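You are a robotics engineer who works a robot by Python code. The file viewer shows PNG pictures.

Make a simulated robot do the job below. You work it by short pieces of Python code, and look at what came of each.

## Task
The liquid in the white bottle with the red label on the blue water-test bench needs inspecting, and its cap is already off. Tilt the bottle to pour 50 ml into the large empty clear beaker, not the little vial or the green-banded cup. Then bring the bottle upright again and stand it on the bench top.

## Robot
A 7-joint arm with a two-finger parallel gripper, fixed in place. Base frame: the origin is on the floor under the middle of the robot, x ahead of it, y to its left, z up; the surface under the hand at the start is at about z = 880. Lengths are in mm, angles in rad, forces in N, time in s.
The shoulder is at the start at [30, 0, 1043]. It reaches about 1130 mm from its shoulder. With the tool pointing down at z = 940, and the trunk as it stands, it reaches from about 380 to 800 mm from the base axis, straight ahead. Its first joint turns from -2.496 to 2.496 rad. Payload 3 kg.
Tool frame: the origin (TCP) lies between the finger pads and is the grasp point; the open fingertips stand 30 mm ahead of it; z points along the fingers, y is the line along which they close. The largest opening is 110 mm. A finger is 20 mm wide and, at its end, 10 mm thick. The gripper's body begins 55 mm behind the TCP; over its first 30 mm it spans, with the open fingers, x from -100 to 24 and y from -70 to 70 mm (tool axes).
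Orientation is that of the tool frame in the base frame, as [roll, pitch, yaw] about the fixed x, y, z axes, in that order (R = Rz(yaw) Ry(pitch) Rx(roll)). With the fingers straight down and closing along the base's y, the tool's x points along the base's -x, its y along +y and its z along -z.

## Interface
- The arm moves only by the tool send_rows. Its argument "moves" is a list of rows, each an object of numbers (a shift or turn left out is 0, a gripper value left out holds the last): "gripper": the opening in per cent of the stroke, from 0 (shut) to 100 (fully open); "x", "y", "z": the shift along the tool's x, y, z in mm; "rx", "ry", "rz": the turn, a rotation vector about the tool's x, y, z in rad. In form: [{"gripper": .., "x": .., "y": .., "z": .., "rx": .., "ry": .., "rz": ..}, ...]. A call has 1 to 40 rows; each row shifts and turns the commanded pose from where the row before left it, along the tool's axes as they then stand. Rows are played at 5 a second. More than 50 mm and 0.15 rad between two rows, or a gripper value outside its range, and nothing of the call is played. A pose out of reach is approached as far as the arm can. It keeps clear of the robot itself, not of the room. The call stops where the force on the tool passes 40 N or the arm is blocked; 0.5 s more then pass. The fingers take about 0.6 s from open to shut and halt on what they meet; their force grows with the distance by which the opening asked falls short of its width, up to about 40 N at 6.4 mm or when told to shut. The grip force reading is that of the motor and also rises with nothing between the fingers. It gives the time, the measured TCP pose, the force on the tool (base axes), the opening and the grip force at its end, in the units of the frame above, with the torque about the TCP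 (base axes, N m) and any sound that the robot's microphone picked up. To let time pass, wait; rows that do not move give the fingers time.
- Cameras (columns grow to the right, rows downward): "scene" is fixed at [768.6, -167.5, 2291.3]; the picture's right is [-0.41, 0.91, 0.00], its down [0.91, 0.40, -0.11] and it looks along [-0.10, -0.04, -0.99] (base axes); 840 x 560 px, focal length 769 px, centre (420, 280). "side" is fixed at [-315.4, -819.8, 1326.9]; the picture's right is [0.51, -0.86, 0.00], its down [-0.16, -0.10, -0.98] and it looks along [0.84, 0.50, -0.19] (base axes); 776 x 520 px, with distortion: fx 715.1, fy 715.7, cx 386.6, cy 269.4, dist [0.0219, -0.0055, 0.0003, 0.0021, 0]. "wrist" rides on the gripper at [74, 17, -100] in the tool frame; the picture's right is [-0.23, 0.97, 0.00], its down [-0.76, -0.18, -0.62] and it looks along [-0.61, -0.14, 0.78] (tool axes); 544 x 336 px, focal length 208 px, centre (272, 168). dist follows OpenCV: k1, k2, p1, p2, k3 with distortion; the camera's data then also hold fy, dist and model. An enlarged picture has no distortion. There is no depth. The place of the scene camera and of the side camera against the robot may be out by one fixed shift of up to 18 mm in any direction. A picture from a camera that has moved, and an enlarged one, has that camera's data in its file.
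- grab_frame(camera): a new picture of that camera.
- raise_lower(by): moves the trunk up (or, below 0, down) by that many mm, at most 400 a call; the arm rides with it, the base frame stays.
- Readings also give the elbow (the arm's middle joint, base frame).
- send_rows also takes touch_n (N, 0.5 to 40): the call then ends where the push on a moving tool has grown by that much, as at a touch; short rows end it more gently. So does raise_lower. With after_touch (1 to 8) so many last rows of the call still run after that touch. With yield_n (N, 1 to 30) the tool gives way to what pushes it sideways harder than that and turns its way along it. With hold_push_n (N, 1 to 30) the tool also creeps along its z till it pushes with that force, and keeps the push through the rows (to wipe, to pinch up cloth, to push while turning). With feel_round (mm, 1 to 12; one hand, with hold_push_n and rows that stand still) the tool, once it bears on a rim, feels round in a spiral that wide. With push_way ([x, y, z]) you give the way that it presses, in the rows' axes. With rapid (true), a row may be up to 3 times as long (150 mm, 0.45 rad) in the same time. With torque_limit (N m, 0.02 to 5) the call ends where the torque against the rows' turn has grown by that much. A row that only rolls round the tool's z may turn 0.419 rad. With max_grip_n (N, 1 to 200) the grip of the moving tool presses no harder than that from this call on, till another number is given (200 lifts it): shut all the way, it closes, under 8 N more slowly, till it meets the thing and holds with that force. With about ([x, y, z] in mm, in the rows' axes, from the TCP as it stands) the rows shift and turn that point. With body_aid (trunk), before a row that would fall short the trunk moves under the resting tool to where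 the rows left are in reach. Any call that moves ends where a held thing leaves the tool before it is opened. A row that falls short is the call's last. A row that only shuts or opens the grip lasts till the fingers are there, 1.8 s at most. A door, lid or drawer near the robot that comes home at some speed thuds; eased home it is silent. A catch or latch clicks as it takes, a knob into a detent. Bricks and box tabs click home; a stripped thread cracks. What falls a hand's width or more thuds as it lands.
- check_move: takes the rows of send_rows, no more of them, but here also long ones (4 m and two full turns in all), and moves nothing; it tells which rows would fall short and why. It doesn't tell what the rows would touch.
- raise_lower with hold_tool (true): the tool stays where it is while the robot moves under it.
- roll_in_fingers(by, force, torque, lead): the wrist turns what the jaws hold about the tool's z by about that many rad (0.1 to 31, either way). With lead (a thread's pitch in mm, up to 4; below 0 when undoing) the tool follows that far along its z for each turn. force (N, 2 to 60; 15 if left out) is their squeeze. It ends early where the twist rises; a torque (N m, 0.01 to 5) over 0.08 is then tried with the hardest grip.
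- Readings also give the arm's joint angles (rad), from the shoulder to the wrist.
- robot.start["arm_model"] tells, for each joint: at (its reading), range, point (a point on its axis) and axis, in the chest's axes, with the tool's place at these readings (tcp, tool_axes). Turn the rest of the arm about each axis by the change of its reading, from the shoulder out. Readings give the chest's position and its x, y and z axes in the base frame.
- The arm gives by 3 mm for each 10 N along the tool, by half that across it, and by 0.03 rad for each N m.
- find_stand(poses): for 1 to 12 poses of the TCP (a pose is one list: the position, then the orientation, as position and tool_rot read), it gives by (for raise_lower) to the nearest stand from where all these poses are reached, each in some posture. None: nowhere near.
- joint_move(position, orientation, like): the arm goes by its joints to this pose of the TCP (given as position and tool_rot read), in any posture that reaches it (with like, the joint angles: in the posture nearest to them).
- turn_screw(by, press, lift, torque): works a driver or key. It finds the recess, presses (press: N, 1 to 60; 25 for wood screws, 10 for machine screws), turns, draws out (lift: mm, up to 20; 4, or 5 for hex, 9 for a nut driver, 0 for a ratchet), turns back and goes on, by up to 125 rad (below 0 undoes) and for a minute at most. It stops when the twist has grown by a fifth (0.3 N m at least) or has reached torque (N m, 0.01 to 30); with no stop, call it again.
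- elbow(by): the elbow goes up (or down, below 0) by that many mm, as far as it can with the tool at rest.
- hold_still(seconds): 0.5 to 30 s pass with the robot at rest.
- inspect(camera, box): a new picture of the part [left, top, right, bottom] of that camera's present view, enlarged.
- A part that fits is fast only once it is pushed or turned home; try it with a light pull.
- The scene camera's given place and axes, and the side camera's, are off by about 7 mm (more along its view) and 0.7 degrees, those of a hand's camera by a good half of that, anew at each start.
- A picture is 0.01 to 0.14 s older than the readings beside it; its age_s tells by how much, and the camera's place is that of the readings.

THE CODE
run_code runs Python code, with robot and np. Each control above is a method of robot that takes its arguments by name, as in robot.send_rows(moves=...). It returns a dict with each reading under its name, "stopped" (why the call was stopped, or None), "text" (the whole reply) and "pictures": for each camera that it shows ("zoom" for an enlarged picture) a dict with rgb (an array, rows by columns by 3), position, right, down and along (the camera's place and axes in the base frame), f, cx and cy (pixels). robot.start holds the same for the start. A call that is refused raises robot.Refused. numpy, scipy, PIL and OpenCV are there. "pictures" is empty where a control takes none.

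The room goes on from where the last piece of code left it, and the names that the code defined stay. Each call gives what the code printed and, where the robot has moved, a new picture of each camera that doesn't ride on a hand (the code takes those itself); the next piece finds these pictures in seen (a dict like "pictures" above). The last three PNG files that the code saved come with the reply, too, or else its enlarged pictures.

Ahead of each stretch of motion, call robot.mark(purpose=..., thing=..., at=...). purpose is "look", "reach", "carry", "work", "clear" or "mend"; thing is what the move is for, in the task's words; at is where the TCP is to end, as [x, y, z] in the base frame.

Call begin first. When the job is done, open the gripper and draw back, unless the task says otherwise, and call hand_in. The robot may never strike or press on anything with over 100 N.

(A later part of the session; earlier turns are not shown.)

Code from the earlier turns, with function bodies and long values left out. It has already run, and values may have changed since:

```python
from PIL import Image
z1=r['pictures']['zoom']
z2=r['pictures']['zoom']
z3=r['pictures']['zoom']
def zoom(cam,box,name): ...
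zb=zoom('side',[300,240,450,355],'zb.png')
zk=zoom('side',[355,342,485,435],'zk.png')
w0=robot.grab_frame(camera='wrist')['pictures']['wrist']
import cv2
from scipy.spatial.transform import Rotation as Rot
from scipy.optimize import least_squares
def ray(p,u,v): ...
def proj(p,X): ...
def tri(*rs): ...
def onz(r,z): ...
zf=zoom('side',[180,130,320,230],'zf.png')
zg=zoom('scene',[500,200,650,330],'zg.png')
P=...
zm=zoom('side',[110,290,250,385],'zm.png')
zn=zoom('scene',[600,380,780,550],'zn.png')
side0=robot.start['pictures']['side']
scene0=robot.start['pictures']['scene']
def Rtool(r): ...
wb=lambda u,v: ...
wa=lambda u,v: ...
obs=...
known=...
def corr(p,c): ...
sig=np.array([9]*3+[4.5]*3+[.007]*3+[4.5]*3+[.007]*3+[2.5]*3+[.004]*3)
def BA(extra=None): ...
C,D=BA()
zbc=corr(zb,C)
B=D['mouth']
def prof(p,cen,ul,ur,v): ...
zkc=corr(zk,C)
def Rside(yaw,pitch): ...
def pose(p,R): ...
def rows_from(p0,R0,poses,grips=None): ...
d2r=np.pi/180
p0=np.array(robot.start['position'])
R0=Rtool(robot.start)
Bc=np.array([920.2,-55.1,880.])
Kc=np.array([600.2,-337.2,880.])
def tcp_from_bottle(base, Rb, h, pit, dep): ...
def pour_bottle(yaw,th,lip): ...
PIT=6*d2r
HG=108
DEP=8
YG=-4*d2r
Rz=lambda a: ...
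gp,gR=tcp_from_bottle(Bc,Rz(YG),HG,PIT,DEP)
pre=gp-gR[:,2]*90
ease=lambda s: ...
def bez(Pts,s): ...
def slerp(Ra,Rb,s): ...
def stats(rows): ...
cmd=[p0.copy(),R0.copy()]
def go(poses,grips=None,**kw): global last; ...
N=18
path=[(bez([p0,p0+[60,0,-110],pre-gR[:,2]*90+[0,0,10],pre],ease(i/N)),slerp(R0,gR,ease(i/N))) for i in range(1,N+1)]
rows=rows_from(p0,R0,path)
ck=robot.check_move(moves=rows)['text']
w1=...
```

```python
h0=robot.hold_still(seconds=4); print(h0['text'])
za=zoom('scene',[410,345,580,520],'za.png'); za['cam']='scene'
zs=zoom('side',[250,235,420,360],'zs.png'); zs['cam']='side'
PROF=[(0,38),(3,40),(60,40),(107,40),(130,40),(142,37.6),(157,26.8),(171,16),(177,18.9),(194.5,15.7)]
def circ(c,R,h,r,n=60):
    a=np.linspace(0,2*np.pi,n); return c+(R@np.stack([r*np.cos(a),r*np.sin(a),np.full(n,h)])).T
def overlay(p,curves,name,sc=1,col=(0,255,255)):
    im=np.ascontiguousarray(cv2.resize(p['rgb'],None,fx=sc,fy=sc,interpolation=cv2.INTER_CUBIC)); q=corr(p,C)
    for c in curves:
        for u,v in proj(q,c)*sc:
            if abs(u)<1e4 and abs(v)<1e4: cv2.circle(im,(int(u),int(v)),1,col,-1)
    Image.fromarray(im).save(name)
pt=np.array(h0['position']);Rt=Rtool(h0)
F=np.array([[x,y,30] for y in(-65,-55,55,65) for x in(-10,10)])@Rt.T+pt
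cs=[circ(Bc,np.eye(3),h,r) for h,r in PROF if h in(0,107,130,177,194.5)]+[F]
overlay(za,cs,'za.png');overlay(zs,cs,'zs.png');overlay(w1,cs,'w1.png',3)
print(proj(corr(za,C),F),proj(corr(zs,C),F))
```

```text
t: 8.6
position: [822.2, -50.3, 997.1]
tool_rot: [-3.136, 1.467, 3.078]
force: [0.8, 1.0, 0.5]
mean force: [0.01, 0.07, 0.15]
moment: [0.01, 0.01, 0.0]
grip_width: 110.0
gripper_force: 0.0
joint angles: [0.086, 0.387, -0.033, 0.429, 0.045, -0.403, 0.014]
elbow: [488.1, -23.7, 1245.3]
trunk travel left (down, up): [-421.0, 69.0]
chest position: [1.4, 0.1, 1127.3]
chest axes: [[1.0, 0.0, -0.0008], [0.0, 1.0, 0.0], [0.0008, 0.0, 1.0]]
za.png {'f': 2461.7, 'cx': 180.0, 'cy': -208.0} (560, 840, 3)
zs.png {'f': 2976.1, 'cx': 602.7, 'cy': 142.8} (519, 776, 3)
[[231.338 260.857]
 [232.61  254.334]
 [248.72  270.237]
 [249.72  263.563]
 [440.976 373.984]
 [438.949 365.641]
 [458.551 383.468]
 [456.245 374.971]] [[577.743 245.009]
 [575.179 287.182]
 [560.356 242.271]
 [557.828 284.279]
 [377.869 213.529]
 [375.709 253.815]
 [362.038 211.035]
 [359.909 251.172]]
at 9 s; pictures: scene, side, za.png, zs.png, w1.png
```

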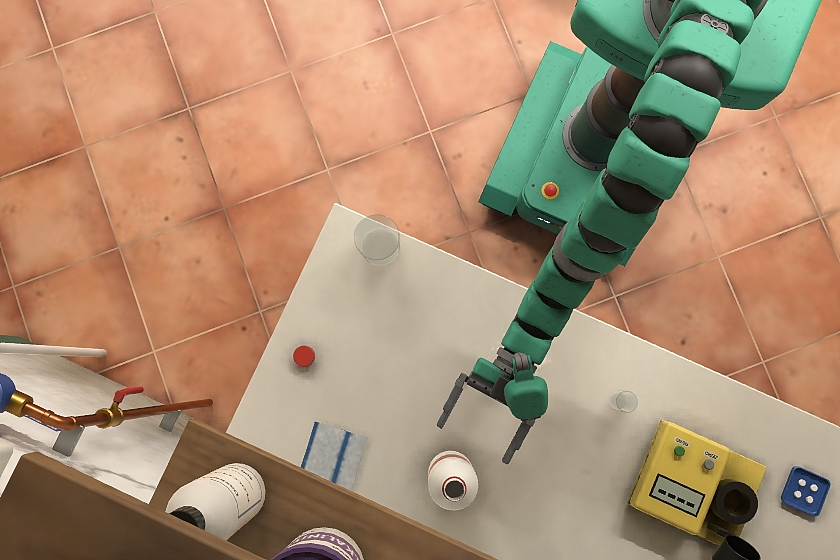

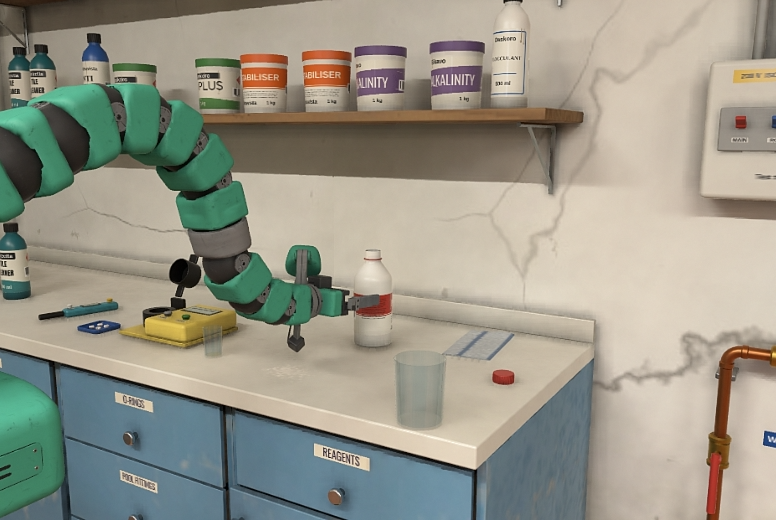

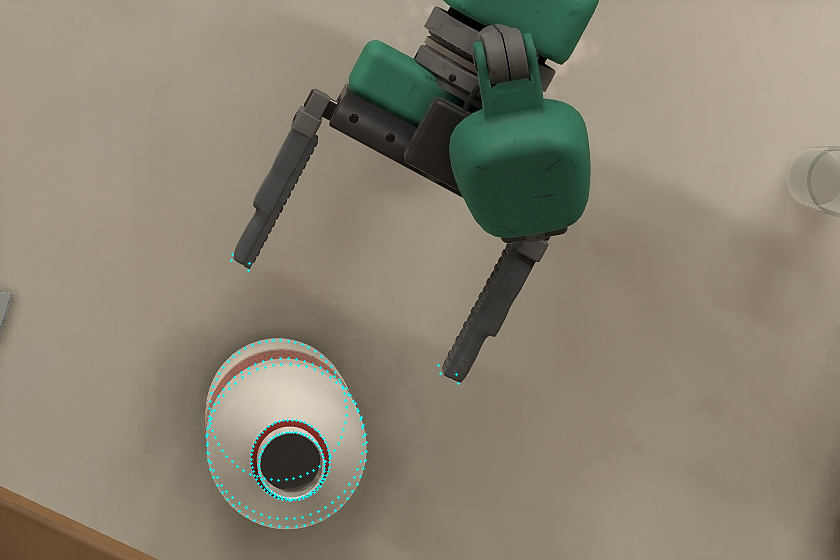

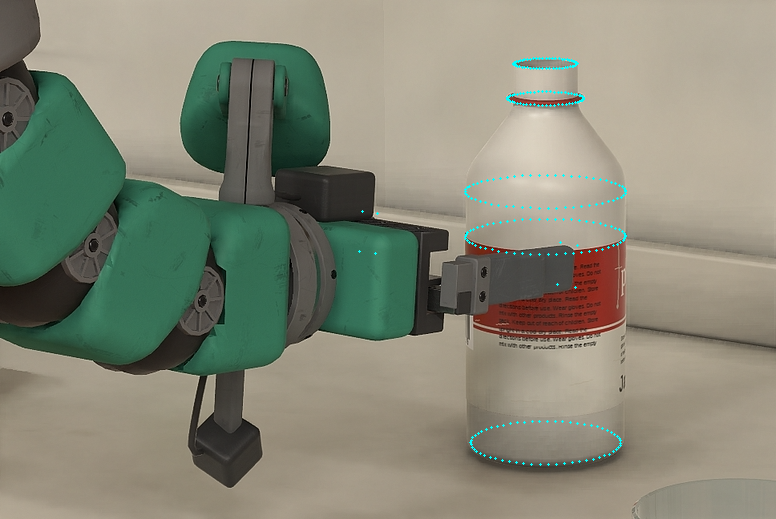

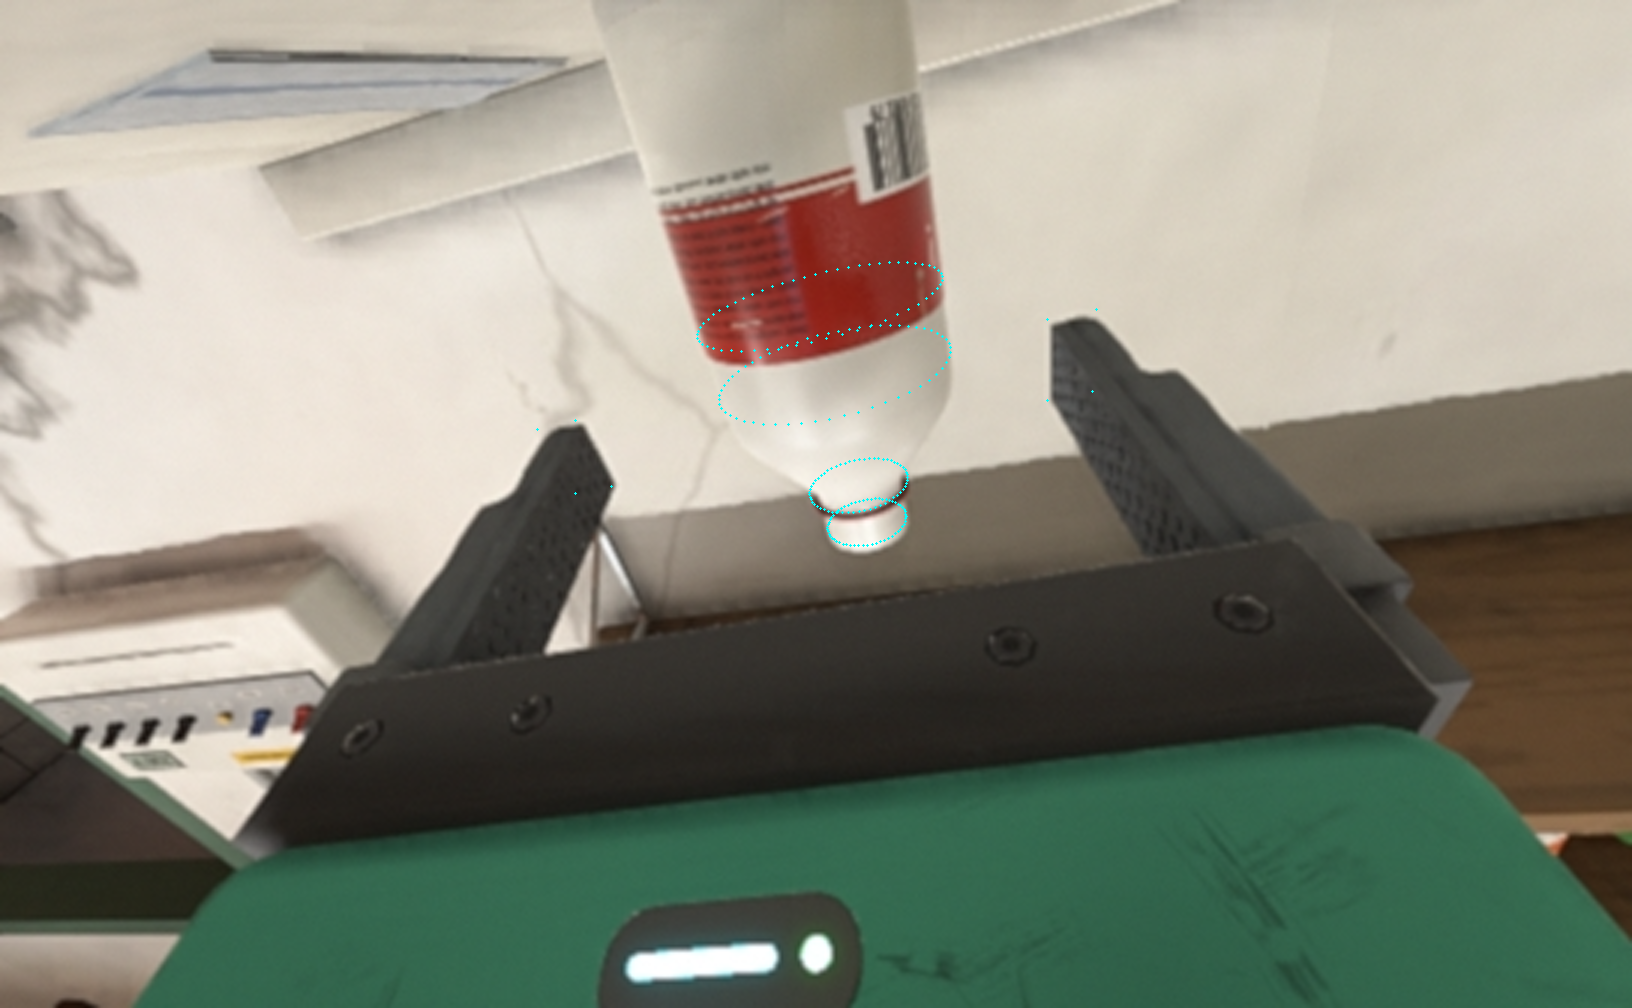

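```python
gp2=gp+np.array([0,0.8,0])
N=7
r=go([(pre+(gp2-pre)*ease(i/N),gR) for i in range(1,N+1)])
print(r['text'])
pt=np.array(r['position']);Rt=Rtool(r)
off=Rt.T@(np.array([920.2,-55.5,pt[2]])-pt); print('axis in tool',off)
if not r['stopped'] and abs(off[1])<2.5:
    r=robot.send_rows(moves=[{'gripper':0}],max_grip_n=28); print(r['text']); rg=r
    w2=robot.grab_frame(camera='wrist')['pictures']['wrist']; w2['cam']='wrist'; w2['R']=Rtool(r)
    za=zoom('scene',[390,400,550,540],'za.png'); za['cam']='scene'
    zs=zoom('side',[270,235,440,360],'zs.png'); zs['cam']='side'
    cs=[circ(Bc,np.eye(3),h,r_) for h,r_ in PROF if h in(0,130,194.5)]
    overlay(za,cs,'za.png');overlay(zs,cs,'zs.png');overlay(w2,cs,'w2.png',2)
```

```text
t: 10.5
position: [912.5, -54.3, 989.5]
tool_rot: [-3.132, 1.467, 3.08]
force: [0.3, 0.1, -0.8]
moment: [0.0, -0.02, -0.04]
grip_width: 110.0
gripper_force: 0.1
joint angles: [0.093, 0.457, -0.03, 0.297, 0.042, -0.295, -0.012]
elbow: [522.4, -30.6, 1196.4]
joints allow a turn about the tool's z of: [3.84, -2.967]
trunk travel left (down, up): [-421.0, 69.0]
chest position: [1.4, 0.1, 1127.3]
chest axes: [[1.0, 0.0, -0.0008], [0.0, 1.0, 0.0], [0.0008, 0.0, 1.0]]
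axis in tool [-0.804 -0.65   7.724]
t: 12.4
position: [912.7, -54.2, 989.4]
tool_rot: [-3.127, 1.466, 3.085]
force: [-0.1, 1.2, 3.3]
mean force: [0.24, 0.11, 0.82]
moment: [-0.01, 0.0, 0.02]
grip_width: 78.2
gripper_force: 24.4
joint angles: [0.093, 0.457, -0.028, 0.297, 0.042, -0.295, -0.012]
elbow: [522.6, -31.1, 1200.8]
joints allow a turn about the tool's z of: [3.84, -2.967]
trunk travel left (down, up): [-421.0, 69.0]
chest position: [1.3, 0.2, 1127.3]
chest axes: [[1.0, 0.0, -0.0007], [0.0, 1.0, -0.0001], [0.0007, 0.0001, 1.0]]
za.png {'f': 3077.2, 'cx': 220.0, 'cy': -480.0} (560, 840, 3)
zs.png {'f': 2976.1, 'cx': 519.5, 'cy': 142.8} (519, 776, 3)
at 12 s; pictures: scene, side, za.png, zs.png, w2.png
```

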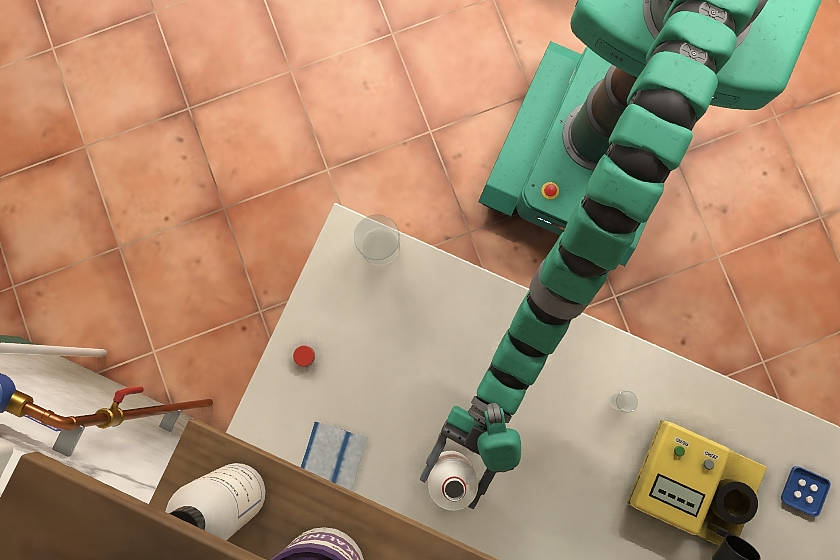

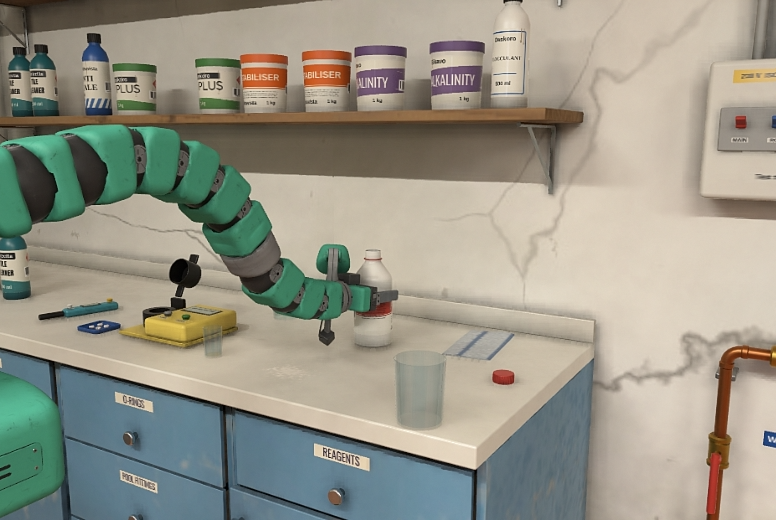

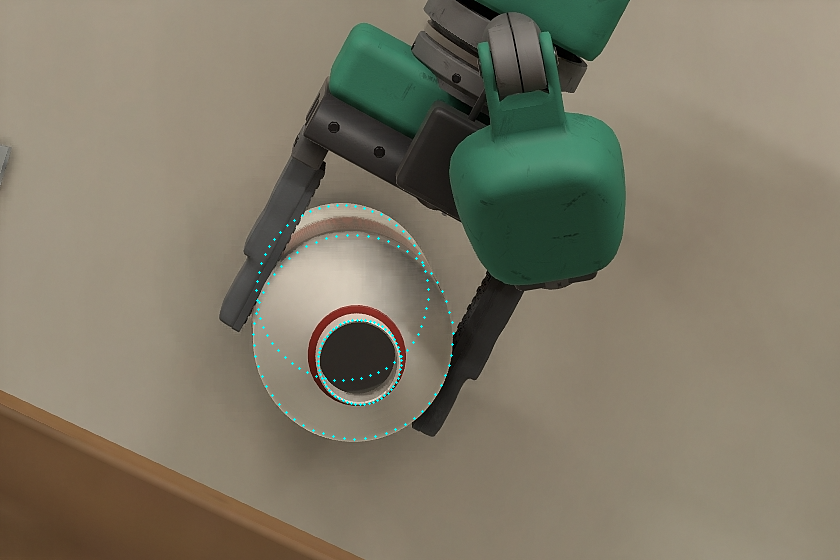

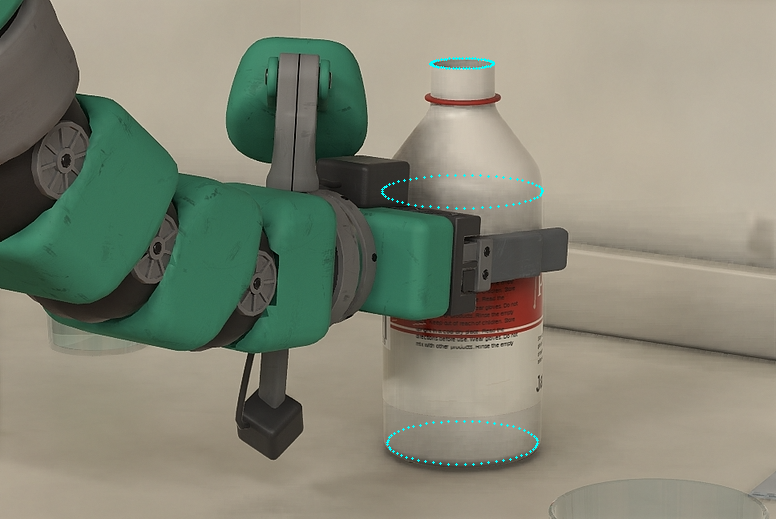

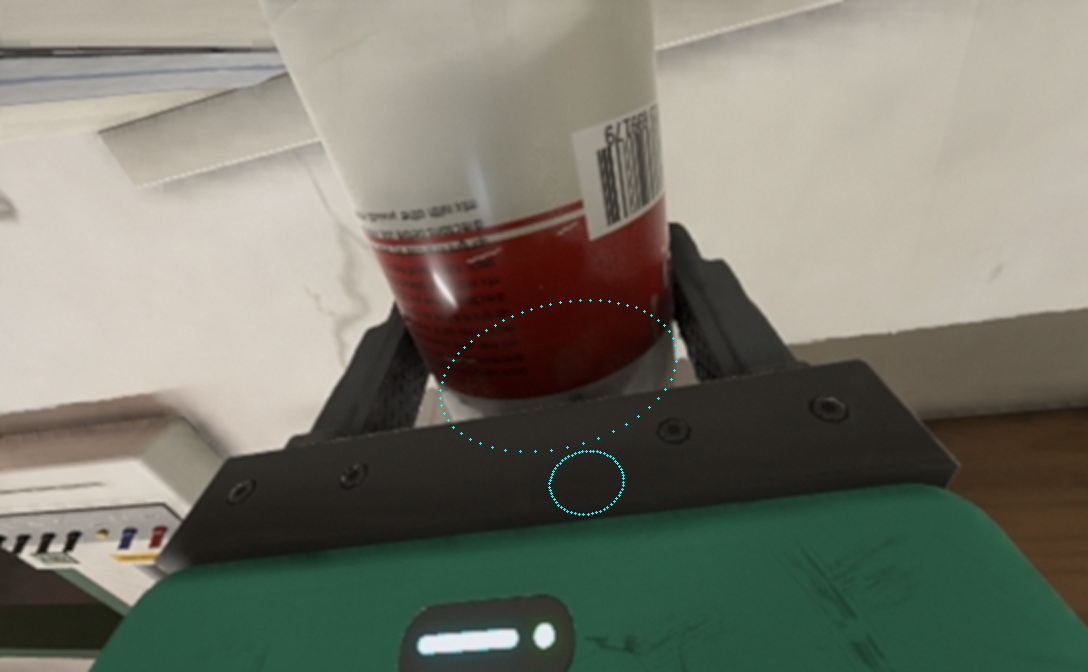

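```python
# inner volume model
hh=np.arange(2.5,194.5,1.0); rr=np.interp(hh,[0,130,142,157,171,194.5],[40,40,37.6,26.8,15.7,15.7])-1.3
def vol_at(th,head=0):
    # volume (ml) under the level through the lip (+head)
    lev=194.5*np.cos(th)-14.4*np.sin(th)+head
    s=np.clip((hh*np.cos(th)-lev)/np.sin(th)/rr,-1,1)
    return float(np.sum(rr**2*(np.arccos(s)-s*np.sqrt(1-s*s)))/1000)
print('cap',np.sum(np.pi*rr**2)/1000,[(t,round(vol_at(t*d2r))) for t in range(30,116,4)])
def box(x,y,z,n=6): return np.array(np.meshgrid(np.linspace(*x,n),np.linspace(*y,n),np.linspace(*z,n))).reshape(3,-1).T
HAND=np.vstack([box((-10,10),(39,55),(-55,30)),box((-10,10),(-55,-39),(-55,30)),box((-28,28),(-70,70),(-110,-55),10),box((-138,-50),(-5,68),(-135,-55)),box((55,96),(-3,37),(-120,-80)),box((-50,-20),(-20,20),(-110,-65)),box((-45,45),(-45,45),(-260,-110))])
BOT=np.vstack([circ(np.zeros(3),np.eye(3),h,np.interp(h,[p[0] for p in PROF],[p[1] for p in PROF]),48) for h in list(np.arange(0,194,3))+[194.5]])
def clear(base,Rb):
    p,R=tcp_from_bottle(base,Rb,HG,PIT,DEP); out=[]
    for X in (BOT@Rb.T+base,HAND@R.T+p):
        rad=np.linalg.norm(X[:,:2]-Kc[:2],axis=1)-40.2; dz=X[:,2]-980
        out+= [np.hypot(np.maximum(rad,0),np.maximum(dz,0)).min(), X[:,2].min()-880]
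    return np.round(out)
YP=-20*d2r; dirp=np.array([np.sin(YP),-np.cos(YP),0])
from scipy.interpolate import PchipInterpolator as PC
fH=PC([0,30,45,60,70,80,90,100,110],[240,198,167,141,129,122,117,115,114]); fb=PC([0,30,45,60,70,80,90,100,110],[130,62,36,19,14,13,13,13,13])
LO=np.zeros(3)
def pourB(t): return pour_bottle(YP,t*d2r,Kc+LO+[0,0,float(fH(t))]-dirp*float(fb(t)))
def pourT(t): return tcp_from_bottle(*pourB(t),HG,PIT,DEP)
for t in (0,15,30,40,50,60,65,70,75,80,85,90,100): print(t,pourT(t)[0].round(),clear(*pourB(t)))
```

```text
cap 733.6770824400343 [(30, 729), (34, 728), (38, 727), (42, 725), (46, 723), (50, 717), (54, 707), (58, 694), (62, 675), (66, 649), (70, 612), (74, 556), (78, 472), (82, 377), (86, 280), (90, 187), (94, 104), (98, 42), (102, 15), (106, 5), (110, 1), (114, 0)]
0 [ 642. -198. 1034.] [65. 46. 65. 66.]
15 [ 637. -212. 1022.] [58. 28. 43. 57.]
30 [ 633. -223. 1011.] [43. 18. 28. 54.]
40 [ 631. -230. 1001.] [28. 14. 23. 52.]
50 [ 629. -236.  994.] [17. 15. 23. 46.]
60 [ 627. -239.  991.] [10. 24. 26. 39.]
65 [ 627. -240.  991.] [ 8. 31. 29. 39.]
70 [ 627. -240.  994.] [ 7. 40. 32. 40.]
75 [ 627. -240.  997.] [ 8. 51. 37. 44.]
80 [ 627. -240. 1002.] [ 8. 64. 36. 49.]
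85 [ 627. -240. 1007.] [ 9. 78. 33. 55.]
90 [ 627. -241. 1012.] [11. 92. 30. 62.]
100 [ 625. -245. 1025.] [ 14. 102.  25.  69.]
at 12 s; pictures: none, as the robot has not moved
```

```python
fH=PC([0,30,45,60,70,80,90,100,110],[250,212,176,146,132,124,118,115,114])
T0=30
wp,wR=pourT(T0)
N=22; path=[]
for i in range(1,N+1):
    s=ease(i/N)
    p=bez([gp2,gp2+[0,0,85],wp+[70,70,30],wp],s)
    t=T0*d2r*np.clip((s-.45)/.55,0,1)**1.6
    Rb=Rz(YG+(YP-YG)*ease(s))@Rot.from_euler('x',t).as_matrix()
    path.append((p,Rb@Rside(0,PIT)))
    if i%3==0: print(i,p.round(),clear(p-Rb@np.array([-DEP,0,HG]),Rb))
rows=rows_from(*cmd,path); print(stats(rows)); ck=robot.check_move(moves=rows)['text']; print(ck)
# bottle pose in tool frame, as grasped
Rg=Rtool(rg); pg=np.array(rg['position']); Bt=Rg.T@(Bc-pg); RBt=Rside(0,PIT).T
def bottle_now(r):
    R=Rtool(r); return np.array(r['position'])+R@Bt, R@RBt
def report(r):
    b,Rb=bottle_now(r); print('t',r['t'],'tilt',round(np.degrees(np.arccos(Rb[2,2])),2),'lip rel',(b+Rb@np.array([0,-15,194.5])-Kc).round(1),'F',r.get('mean force'),'M',r['moment'],'grip',r['grip_width'],r['gripper_force'],'stop',r['stopped'])
if 'every row' in ck:
    robot.mark(purpose='carry',thing='white bottle with the red label',at=[float(a) for a in wp])
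    r=go(path); print(r['text'],pose(*cmd))
    r=robot.hold_still(seconds=4); report(r)
    b,Rb=bottle_now(r)
    za=zoom('scene',[335,180,505,310],'za.png'); za['cam']='scene'
    zs=zoom('side',[250,270,490,440],'zs.png'); zs['cam']='side'
    cs=[circ(b,Rb,h,r_) for h,r_ in PROF if h in(0,130,194.5)]+[circ(Kc,np.eye(3),100,40)]
    overlay(za,cs,'za.png');overlay(zs,cs,'zs.png')
```

```text
3 [ 911.  -54. 1000.] [345.  12. 220.  33.]
6 [ 893.  -63. 1025.] [327.  37. 217.  58.]
9 [ 846.  -87. 1044.] [275.  56. 199.  77.]
12 [ 774. -126. 1050.] [199.  60. 145.  82.]
15 [ 702. -170. 1043.] [127.  49.  91.  77.]
18 [ 654. -204. 1032.] [76. 38. 58. 71.]
21 [ 634. -222. 1025.] [52. 32. 37. 68.]
(np.float64(29.142545012619696), np.float64(0.06652001080084563))
every row is in reach
t: 17.3
position: [633.0, -223.9, 1025.2]
tool_rot: [1.746, 1.04, 1.428]
force: [0.6, 0.0, -3.0]
moment: [-0.1, 0.07, -0.03]
grip_width: 78.2
gripper_force: 24.2
joint angles: [0.41, 0.305, 0.106, 0.607, -0.271, -0.552, 0.342]
elbow: [375.8, -190.0, 1285.6]
joints allow a turn about the tool's z of: [3.142, -4.363]
trunk travel left (down, up): [-421.0, 69.0]
chest position: [1.3, -0.0, 1127.3]
chest axes: [[1.0, 0.0, -0.0007], [0.0, 1.0, 0.0001], [0.0007, -0.0001, 1.0]] [633.1230511096297, -223.35422529543723, 1024.588802572646, 1.7499047795342202, 1.037785770064549, 1.4289223275336185]
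t 21.3 tilt 29.74 lip rel [ 20.9  58.7 211.7] F [-0.15, -0.06, -4.13] M [-0.07, 0.11, -0.01] grip 78.2 23.9 stop None
za.png {'f': 3313.9, 'cx': 420.0, 'cy': 430.8} (560, 840, 3)
zs.png {'f': 2190.4, 'cx': 439.0, 'cy': -1.9} (519, 776, 3)
at 21 s; pictures: scene, side, za.png, zs.png
```

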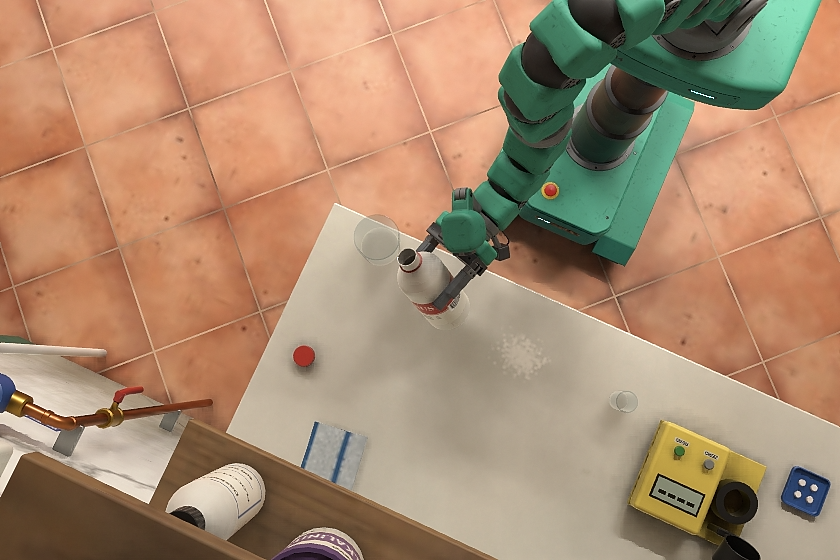

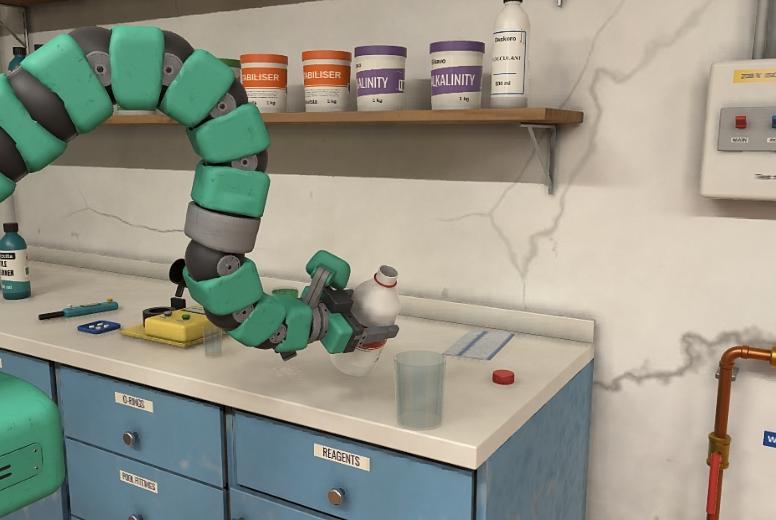

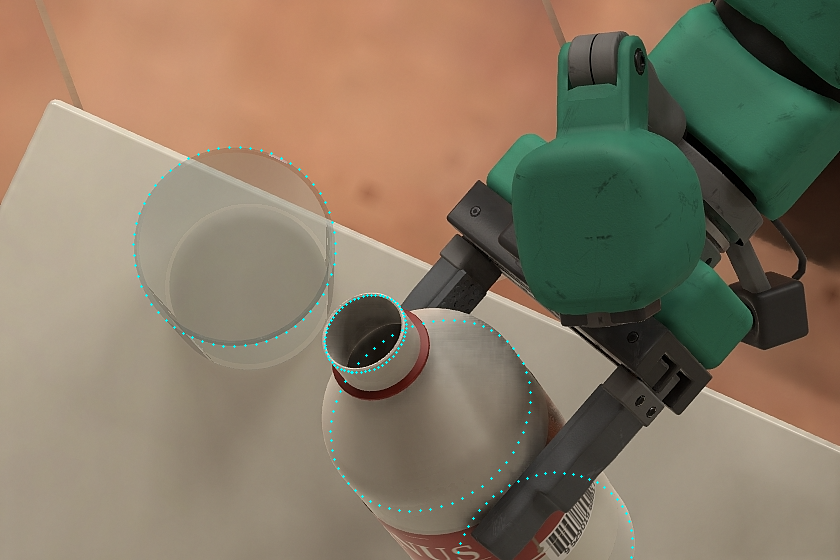

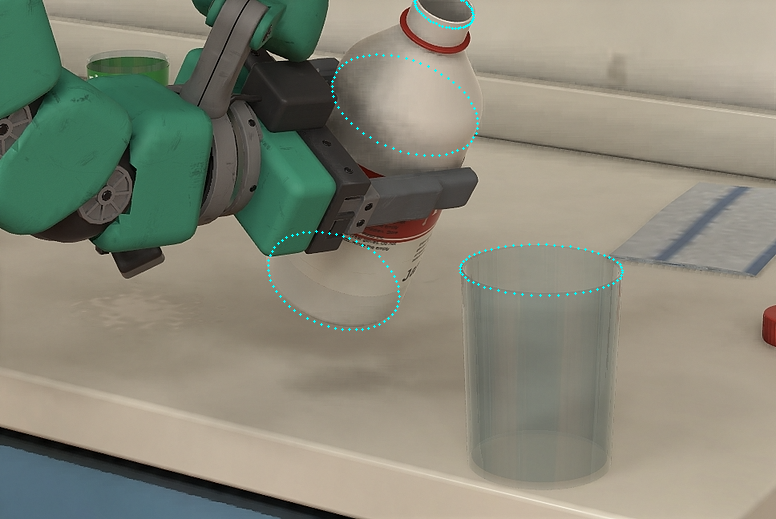

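```python
TH=T0
def tilt_to(t,N,ez=True):
    global TH
    ts=[TH+(t-TH)*(ease(i/N) if ez else i/N) for i in range(1,N+1)]
    r=go([pourT(a) for a in ts]); TH=t; return r
print(robot.check_move(moves=rows_from(*cmd,[pourT(a) for a in range(33,100,3)]))['text'])
robot.mark(purpose='work',thing='pour 50 ml from the white bottle into the large clear beaker',at=[float(a) for a in pourT(84)[0]])
r=tilt_to(66,12); report(r); print(r['joint angles'])
hb=robot.hold_still(seconds=15); report(hb)
def look(r,ov=False):
    global za,zs,zl
    b,Rb=bottle_now(r)
    za=zoom('scene',[335,195,475,290],'za.png'); za['cam']='scene'
    zs=zoom('side',[330,305,510,435],'zs.png'); zs['cam']='side'
    zl=zoom('side',[380,383,460,435],'zl.png'); zl['cam']='side'
    if ov:
        cs=[circ(b,Rb,h,r_) for h,r_ in PROF if h in(0,194.5)]
        overlay(za,cs,'za.png');overlay(zs,cs,'zs.png')
look(hb,True)
```

```text
every row is in reach
t 24.2 tilt 65.84 lip rel [  6.   14.3 138.4] F None M [-0.14, 0.08, 0.04] grip 78.2 23.9 stop None
[0.473, 0.351, 0.23, 0.586, -0.597, -0.55, 0.799]
t 39.2 tilt 65.84 lip rel [  6.   14.3 138.3] F [0.05, -0.01, -4.15] M [-0.14, 0.13, 0.01] grip 78.2 23.5 stop None
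za.png {'f': 4534.8, 'cx': 508.4, 'cy': 501.1} (560, 840, 3)
zs.png {'f': 2863.1, 'cx': 254.7, 'cy': -142.2} (519, 776, 3)
zl.png {'f': 6940.6, 'cx': 64.8, 'cy': -1092.5} (519, 776, 3)
at 39 s; pictures: scene, side, zl.png, za.png, zs.png
```

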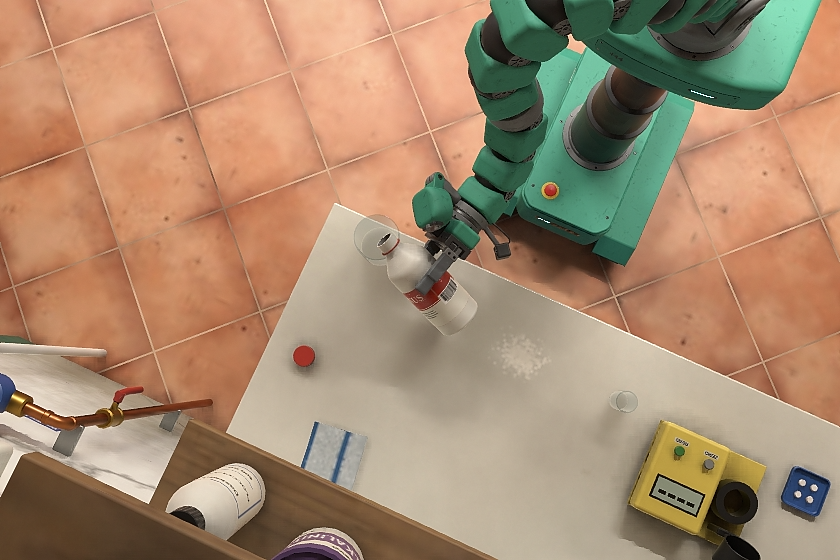

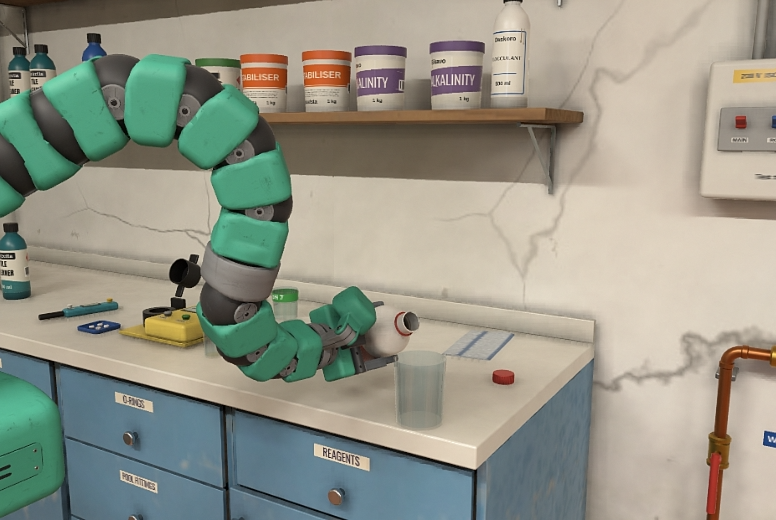

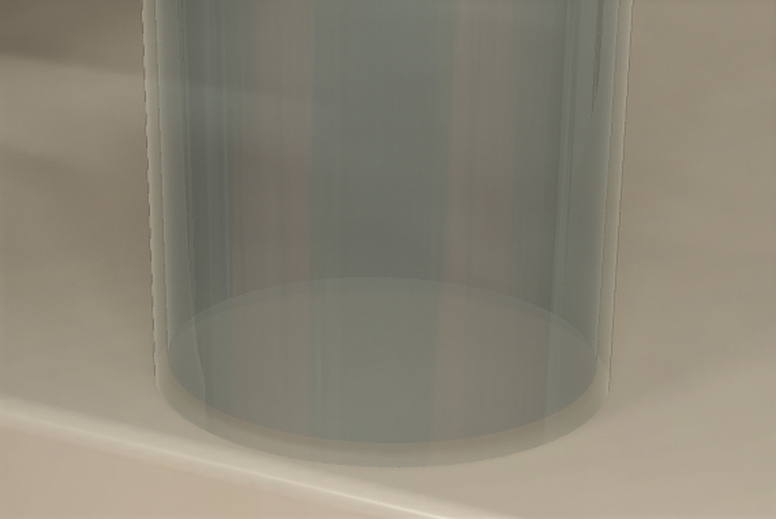

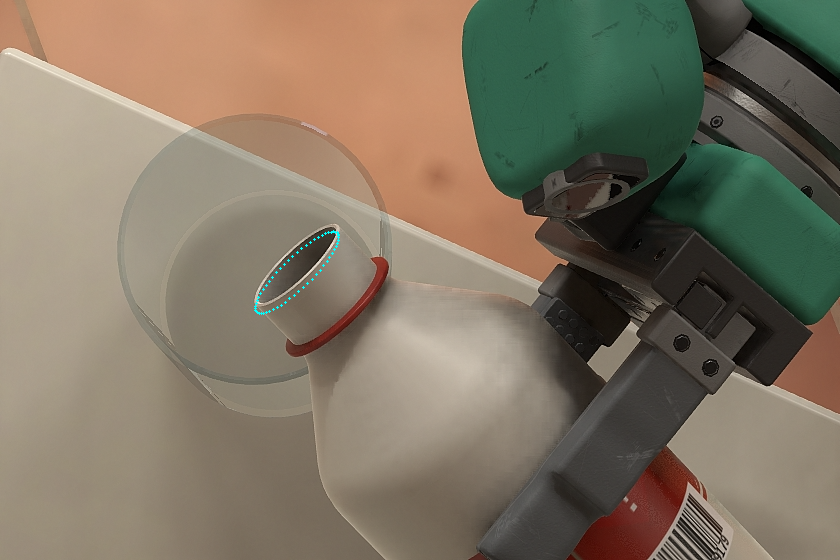

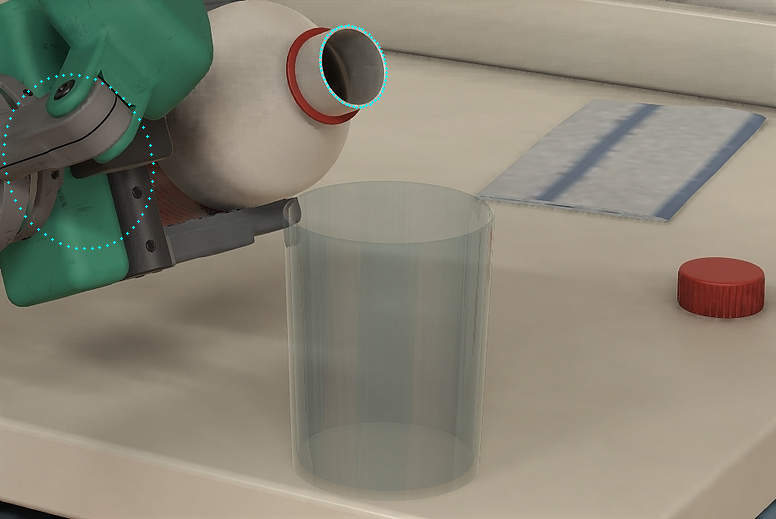

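```python
zl_ref=zl
BOX=[330,305,510,435]
def snap(): 
    z=robot.inspect(camera='side',box=BOX)['pictures']['zoom']; z['cam']='side'; return z
def sig_of(a,b):
    A=cv2.GaussianBlur(a['rgb'].astype(np.float32),(0,0),1.5); Bq=cv2.GaussianBlur(b['rgb'].astype(np.float32),(0,0),1.5)
    A*=Bq[350:480,520:680].mean((0,1))/A[350:480,520:680].mean((0,1))
    d=A-Bq
    fl=np.abs(d[435:475,330:440].mean((0,1))).max()
    col=d[260:410,320:460].mean(0); st=np.abs(col-np.median(col,0)).max()
    return round(float(fl),2),round(float(st),2)
prev=snap(); print('noise',sig_of(snap(),prev),sig_of(zs,prev)); ref=prev
for t,n in [(69,3),(71,2),(72.5,2),(74,2),(75.5,2),(77,2)]:
    r=tilt_to(t,n,False); cur=snap(); s=sig_of(cur,prev); report(r); print(t,s); prev=cur
    if s[0]>2.5 or s[1]>2.5 or r['stopped']: break
look(r)
zmo=zoom('side',[385,310,445,360],'zmo.png')
```

```text
noise (0.03, 0.15) (0.04, 0.19)
t 40.1 tilt 68.94 lip rel [  5.1  15.  132.9] F None M [-0.16, 0.1, -0.03] grip 78.2 24.4 stop None
69 (0.03, 0.29)
t 40.7 tilt 70.65 lip rel [  3.8  13.9 132.6] F None M [-0.15, 0.1, 0.02] grip 78.2 23.8 stop None
71 (0.04, 0.19)
t 41.4 tilt 72.34 lip rel [  4.   12.9 130.5] F None M [-0.14, 0.14, 0.0] grip 78.2 23.6 stop None
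72.5 (0.13, 0.21)
t 42.2 tilt 73.7 lip rel [  4.3  13.  128.8] F None M [-0.14, 0.05, -0.01] grip 78.2 24.1 stop None
74 (0.05, 0.21)
t 43.0 tilt 75.42 lip rel [  4.3  13.1 127.7] F None M [-0.16, 0.09, -0.05] grip 78.2 24.1 stop None
75.5 (0.07, 0.26)
t 43.7 tilt 76.87 lip rel [  4.4  14.4 127.2] F None M [-0.21, 0.09, -0.02] grip 78.2 23.9 stop None
77 (0.05, 0.24)
za.png {'f': 4534.8, 'cx': 508.4, 'cy': 501.1} (560, 840, 3)
zs.png {'f': 2863.1, 'cx': 254.7, 'cy': -142.2} (519, 776, 3)
zl.png {'f': 6940.6, 'cx': 64.8, 'cy': -1092.5} (519, 776, 3)
zmo.png {'f': 7435.4, 'cx': 93.0, 'cy': -421.4} (519, 776, 3)
at 45 s; pictures: scene, side, zs.png, zl.png, zmo.png
```

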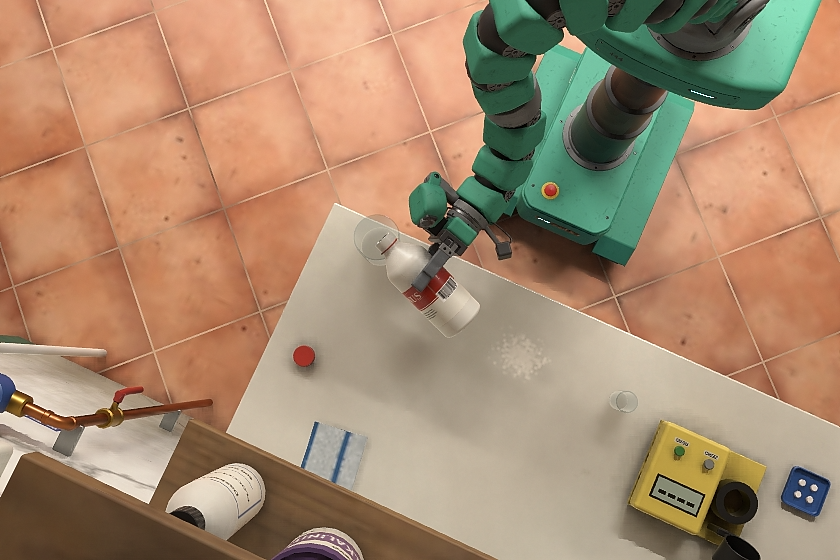

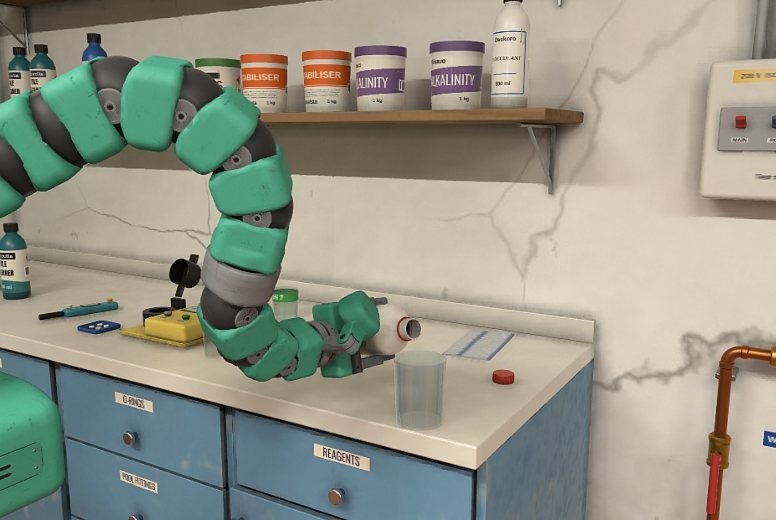

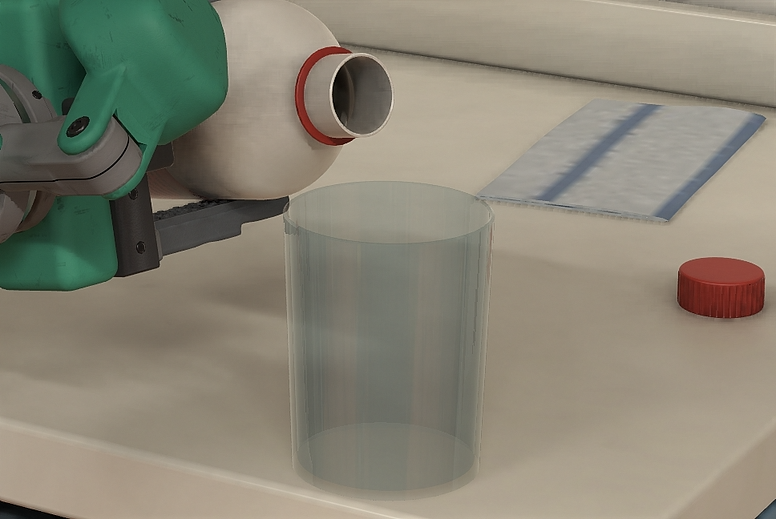

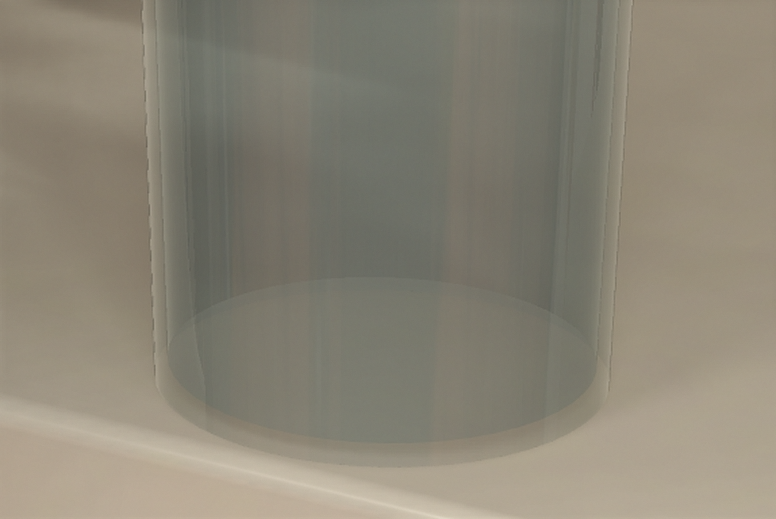

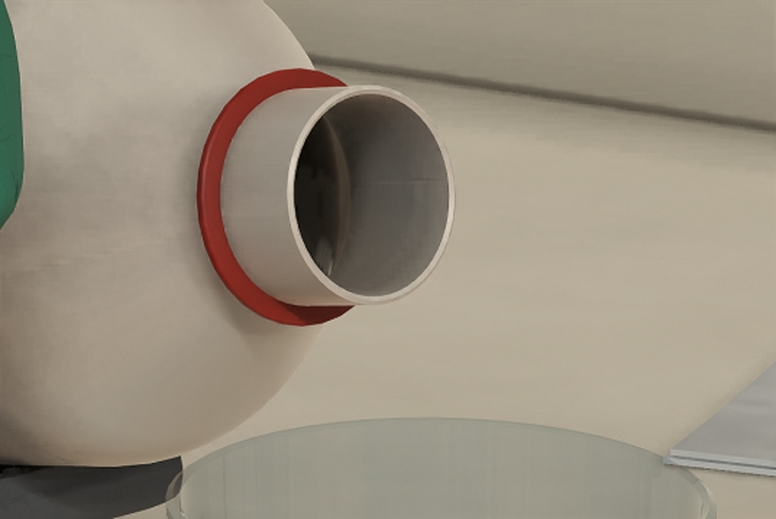

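```python
zl_ref=zl; prev=snap(); ref=prev
for t in np.arange(77.8,86.1,0.75):
    r=tilt_to(float(t),2,False); cur=snap(); s=sig_of(cur,prev); report(r); print(round(t,2),s); prev=cur
    if s[0]>0.8 or s[1]>0.9 or r['stopped']: break
    ref=cur
look(r)
zmo=zoom('side',[385,310,445,360],'zmo.png')
```

```text
t 45.1 tilt 77.48 lip rel [  4.7  12.9 126.7] F None M [-0.12, 0.1, -0.03] grip 78.2 24.0 stop None
77.8 (0.05, 0.21)
t 46.4 tilt 78.54 lip rel [  4.7  13.3 125.6] F None M [-0.16, 0.11, -0.03] grip 78.2 24.3 stop None
78.55 (0.07, 0.27)
t 47.7 tilt 79.05 lip rel [  6.2  11.9 126.6] F None M [-0.09, 0.09, 0.04] grip 78.2 24.1 stop None
79.3 (0.04, 0.26)
t 49.5 tilt 79.81 lip rel [  3.8  13.6 125. ] F None M [-0.13, 0.13, -0.03] grip 78.2 24.3 stop None
80.05 (0.04, 0.16)
t 51.1 tilt 80.77 lip rel [  5.   12.6 124.7] F None M [-0.12, 0.05, 0.02] grip 78.2 24.2 stop None
80.8 (0.06, 0.27)
t 52.5 tilt 81.55 lip rel [  4.8  12.6 123.9] F None M [-0.11, 0.06, 0.0] grip 78.2 24.1 stop None
81.55 (0.05, 0.24)
t 53.9 tilt 82.06 lip rel [  5.9  12.8 124.6] F None M [-0.09, 0.08, -0.02] grip 78.2 23.8 stop None
82.3 (0.06, 0.27)
t 55.1 tilt 82.67 lip rel [  4.3  12.1 124.6] F None M [-0.11, 0.09, -0.02] grip 78.2 24.6 stop None
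83.05 (0.03, 0.24)
t 56.5 tilt 83.78 lip rel [  4.7  12.1 123.7] F None M [-0.09, 0.11, 0.05] grip 78.2 24.2 stop None
83.8 (0.04, 0.25)
t 58.1 tilt 84.34 lip rel [  6.6  13.2 120.9] F None M [-0.08, 0.06, -0.01] grip 78.2 24.0 stop None
84.55 (1.95, 2.07)
za.png {'f': 4534.8, 'cx': 508.4, 'cy': 501.1} (560, 840, 3)
zs.png {'f': 2863.1, 'cx': 254.7, 'cy': -142.2} (519, 776, 3)
zl.png {'f': 6940.6, 'cx': 64.8, 'cy': -1092.5} (519, 776, 3)
zmo.png {'f': 7435.4, 'cx': 93.0, 'cy': -421.4} (519, 776, 3)
at 62 s; pictures: scene, side, zs.png, zl.png, zmo.png
```

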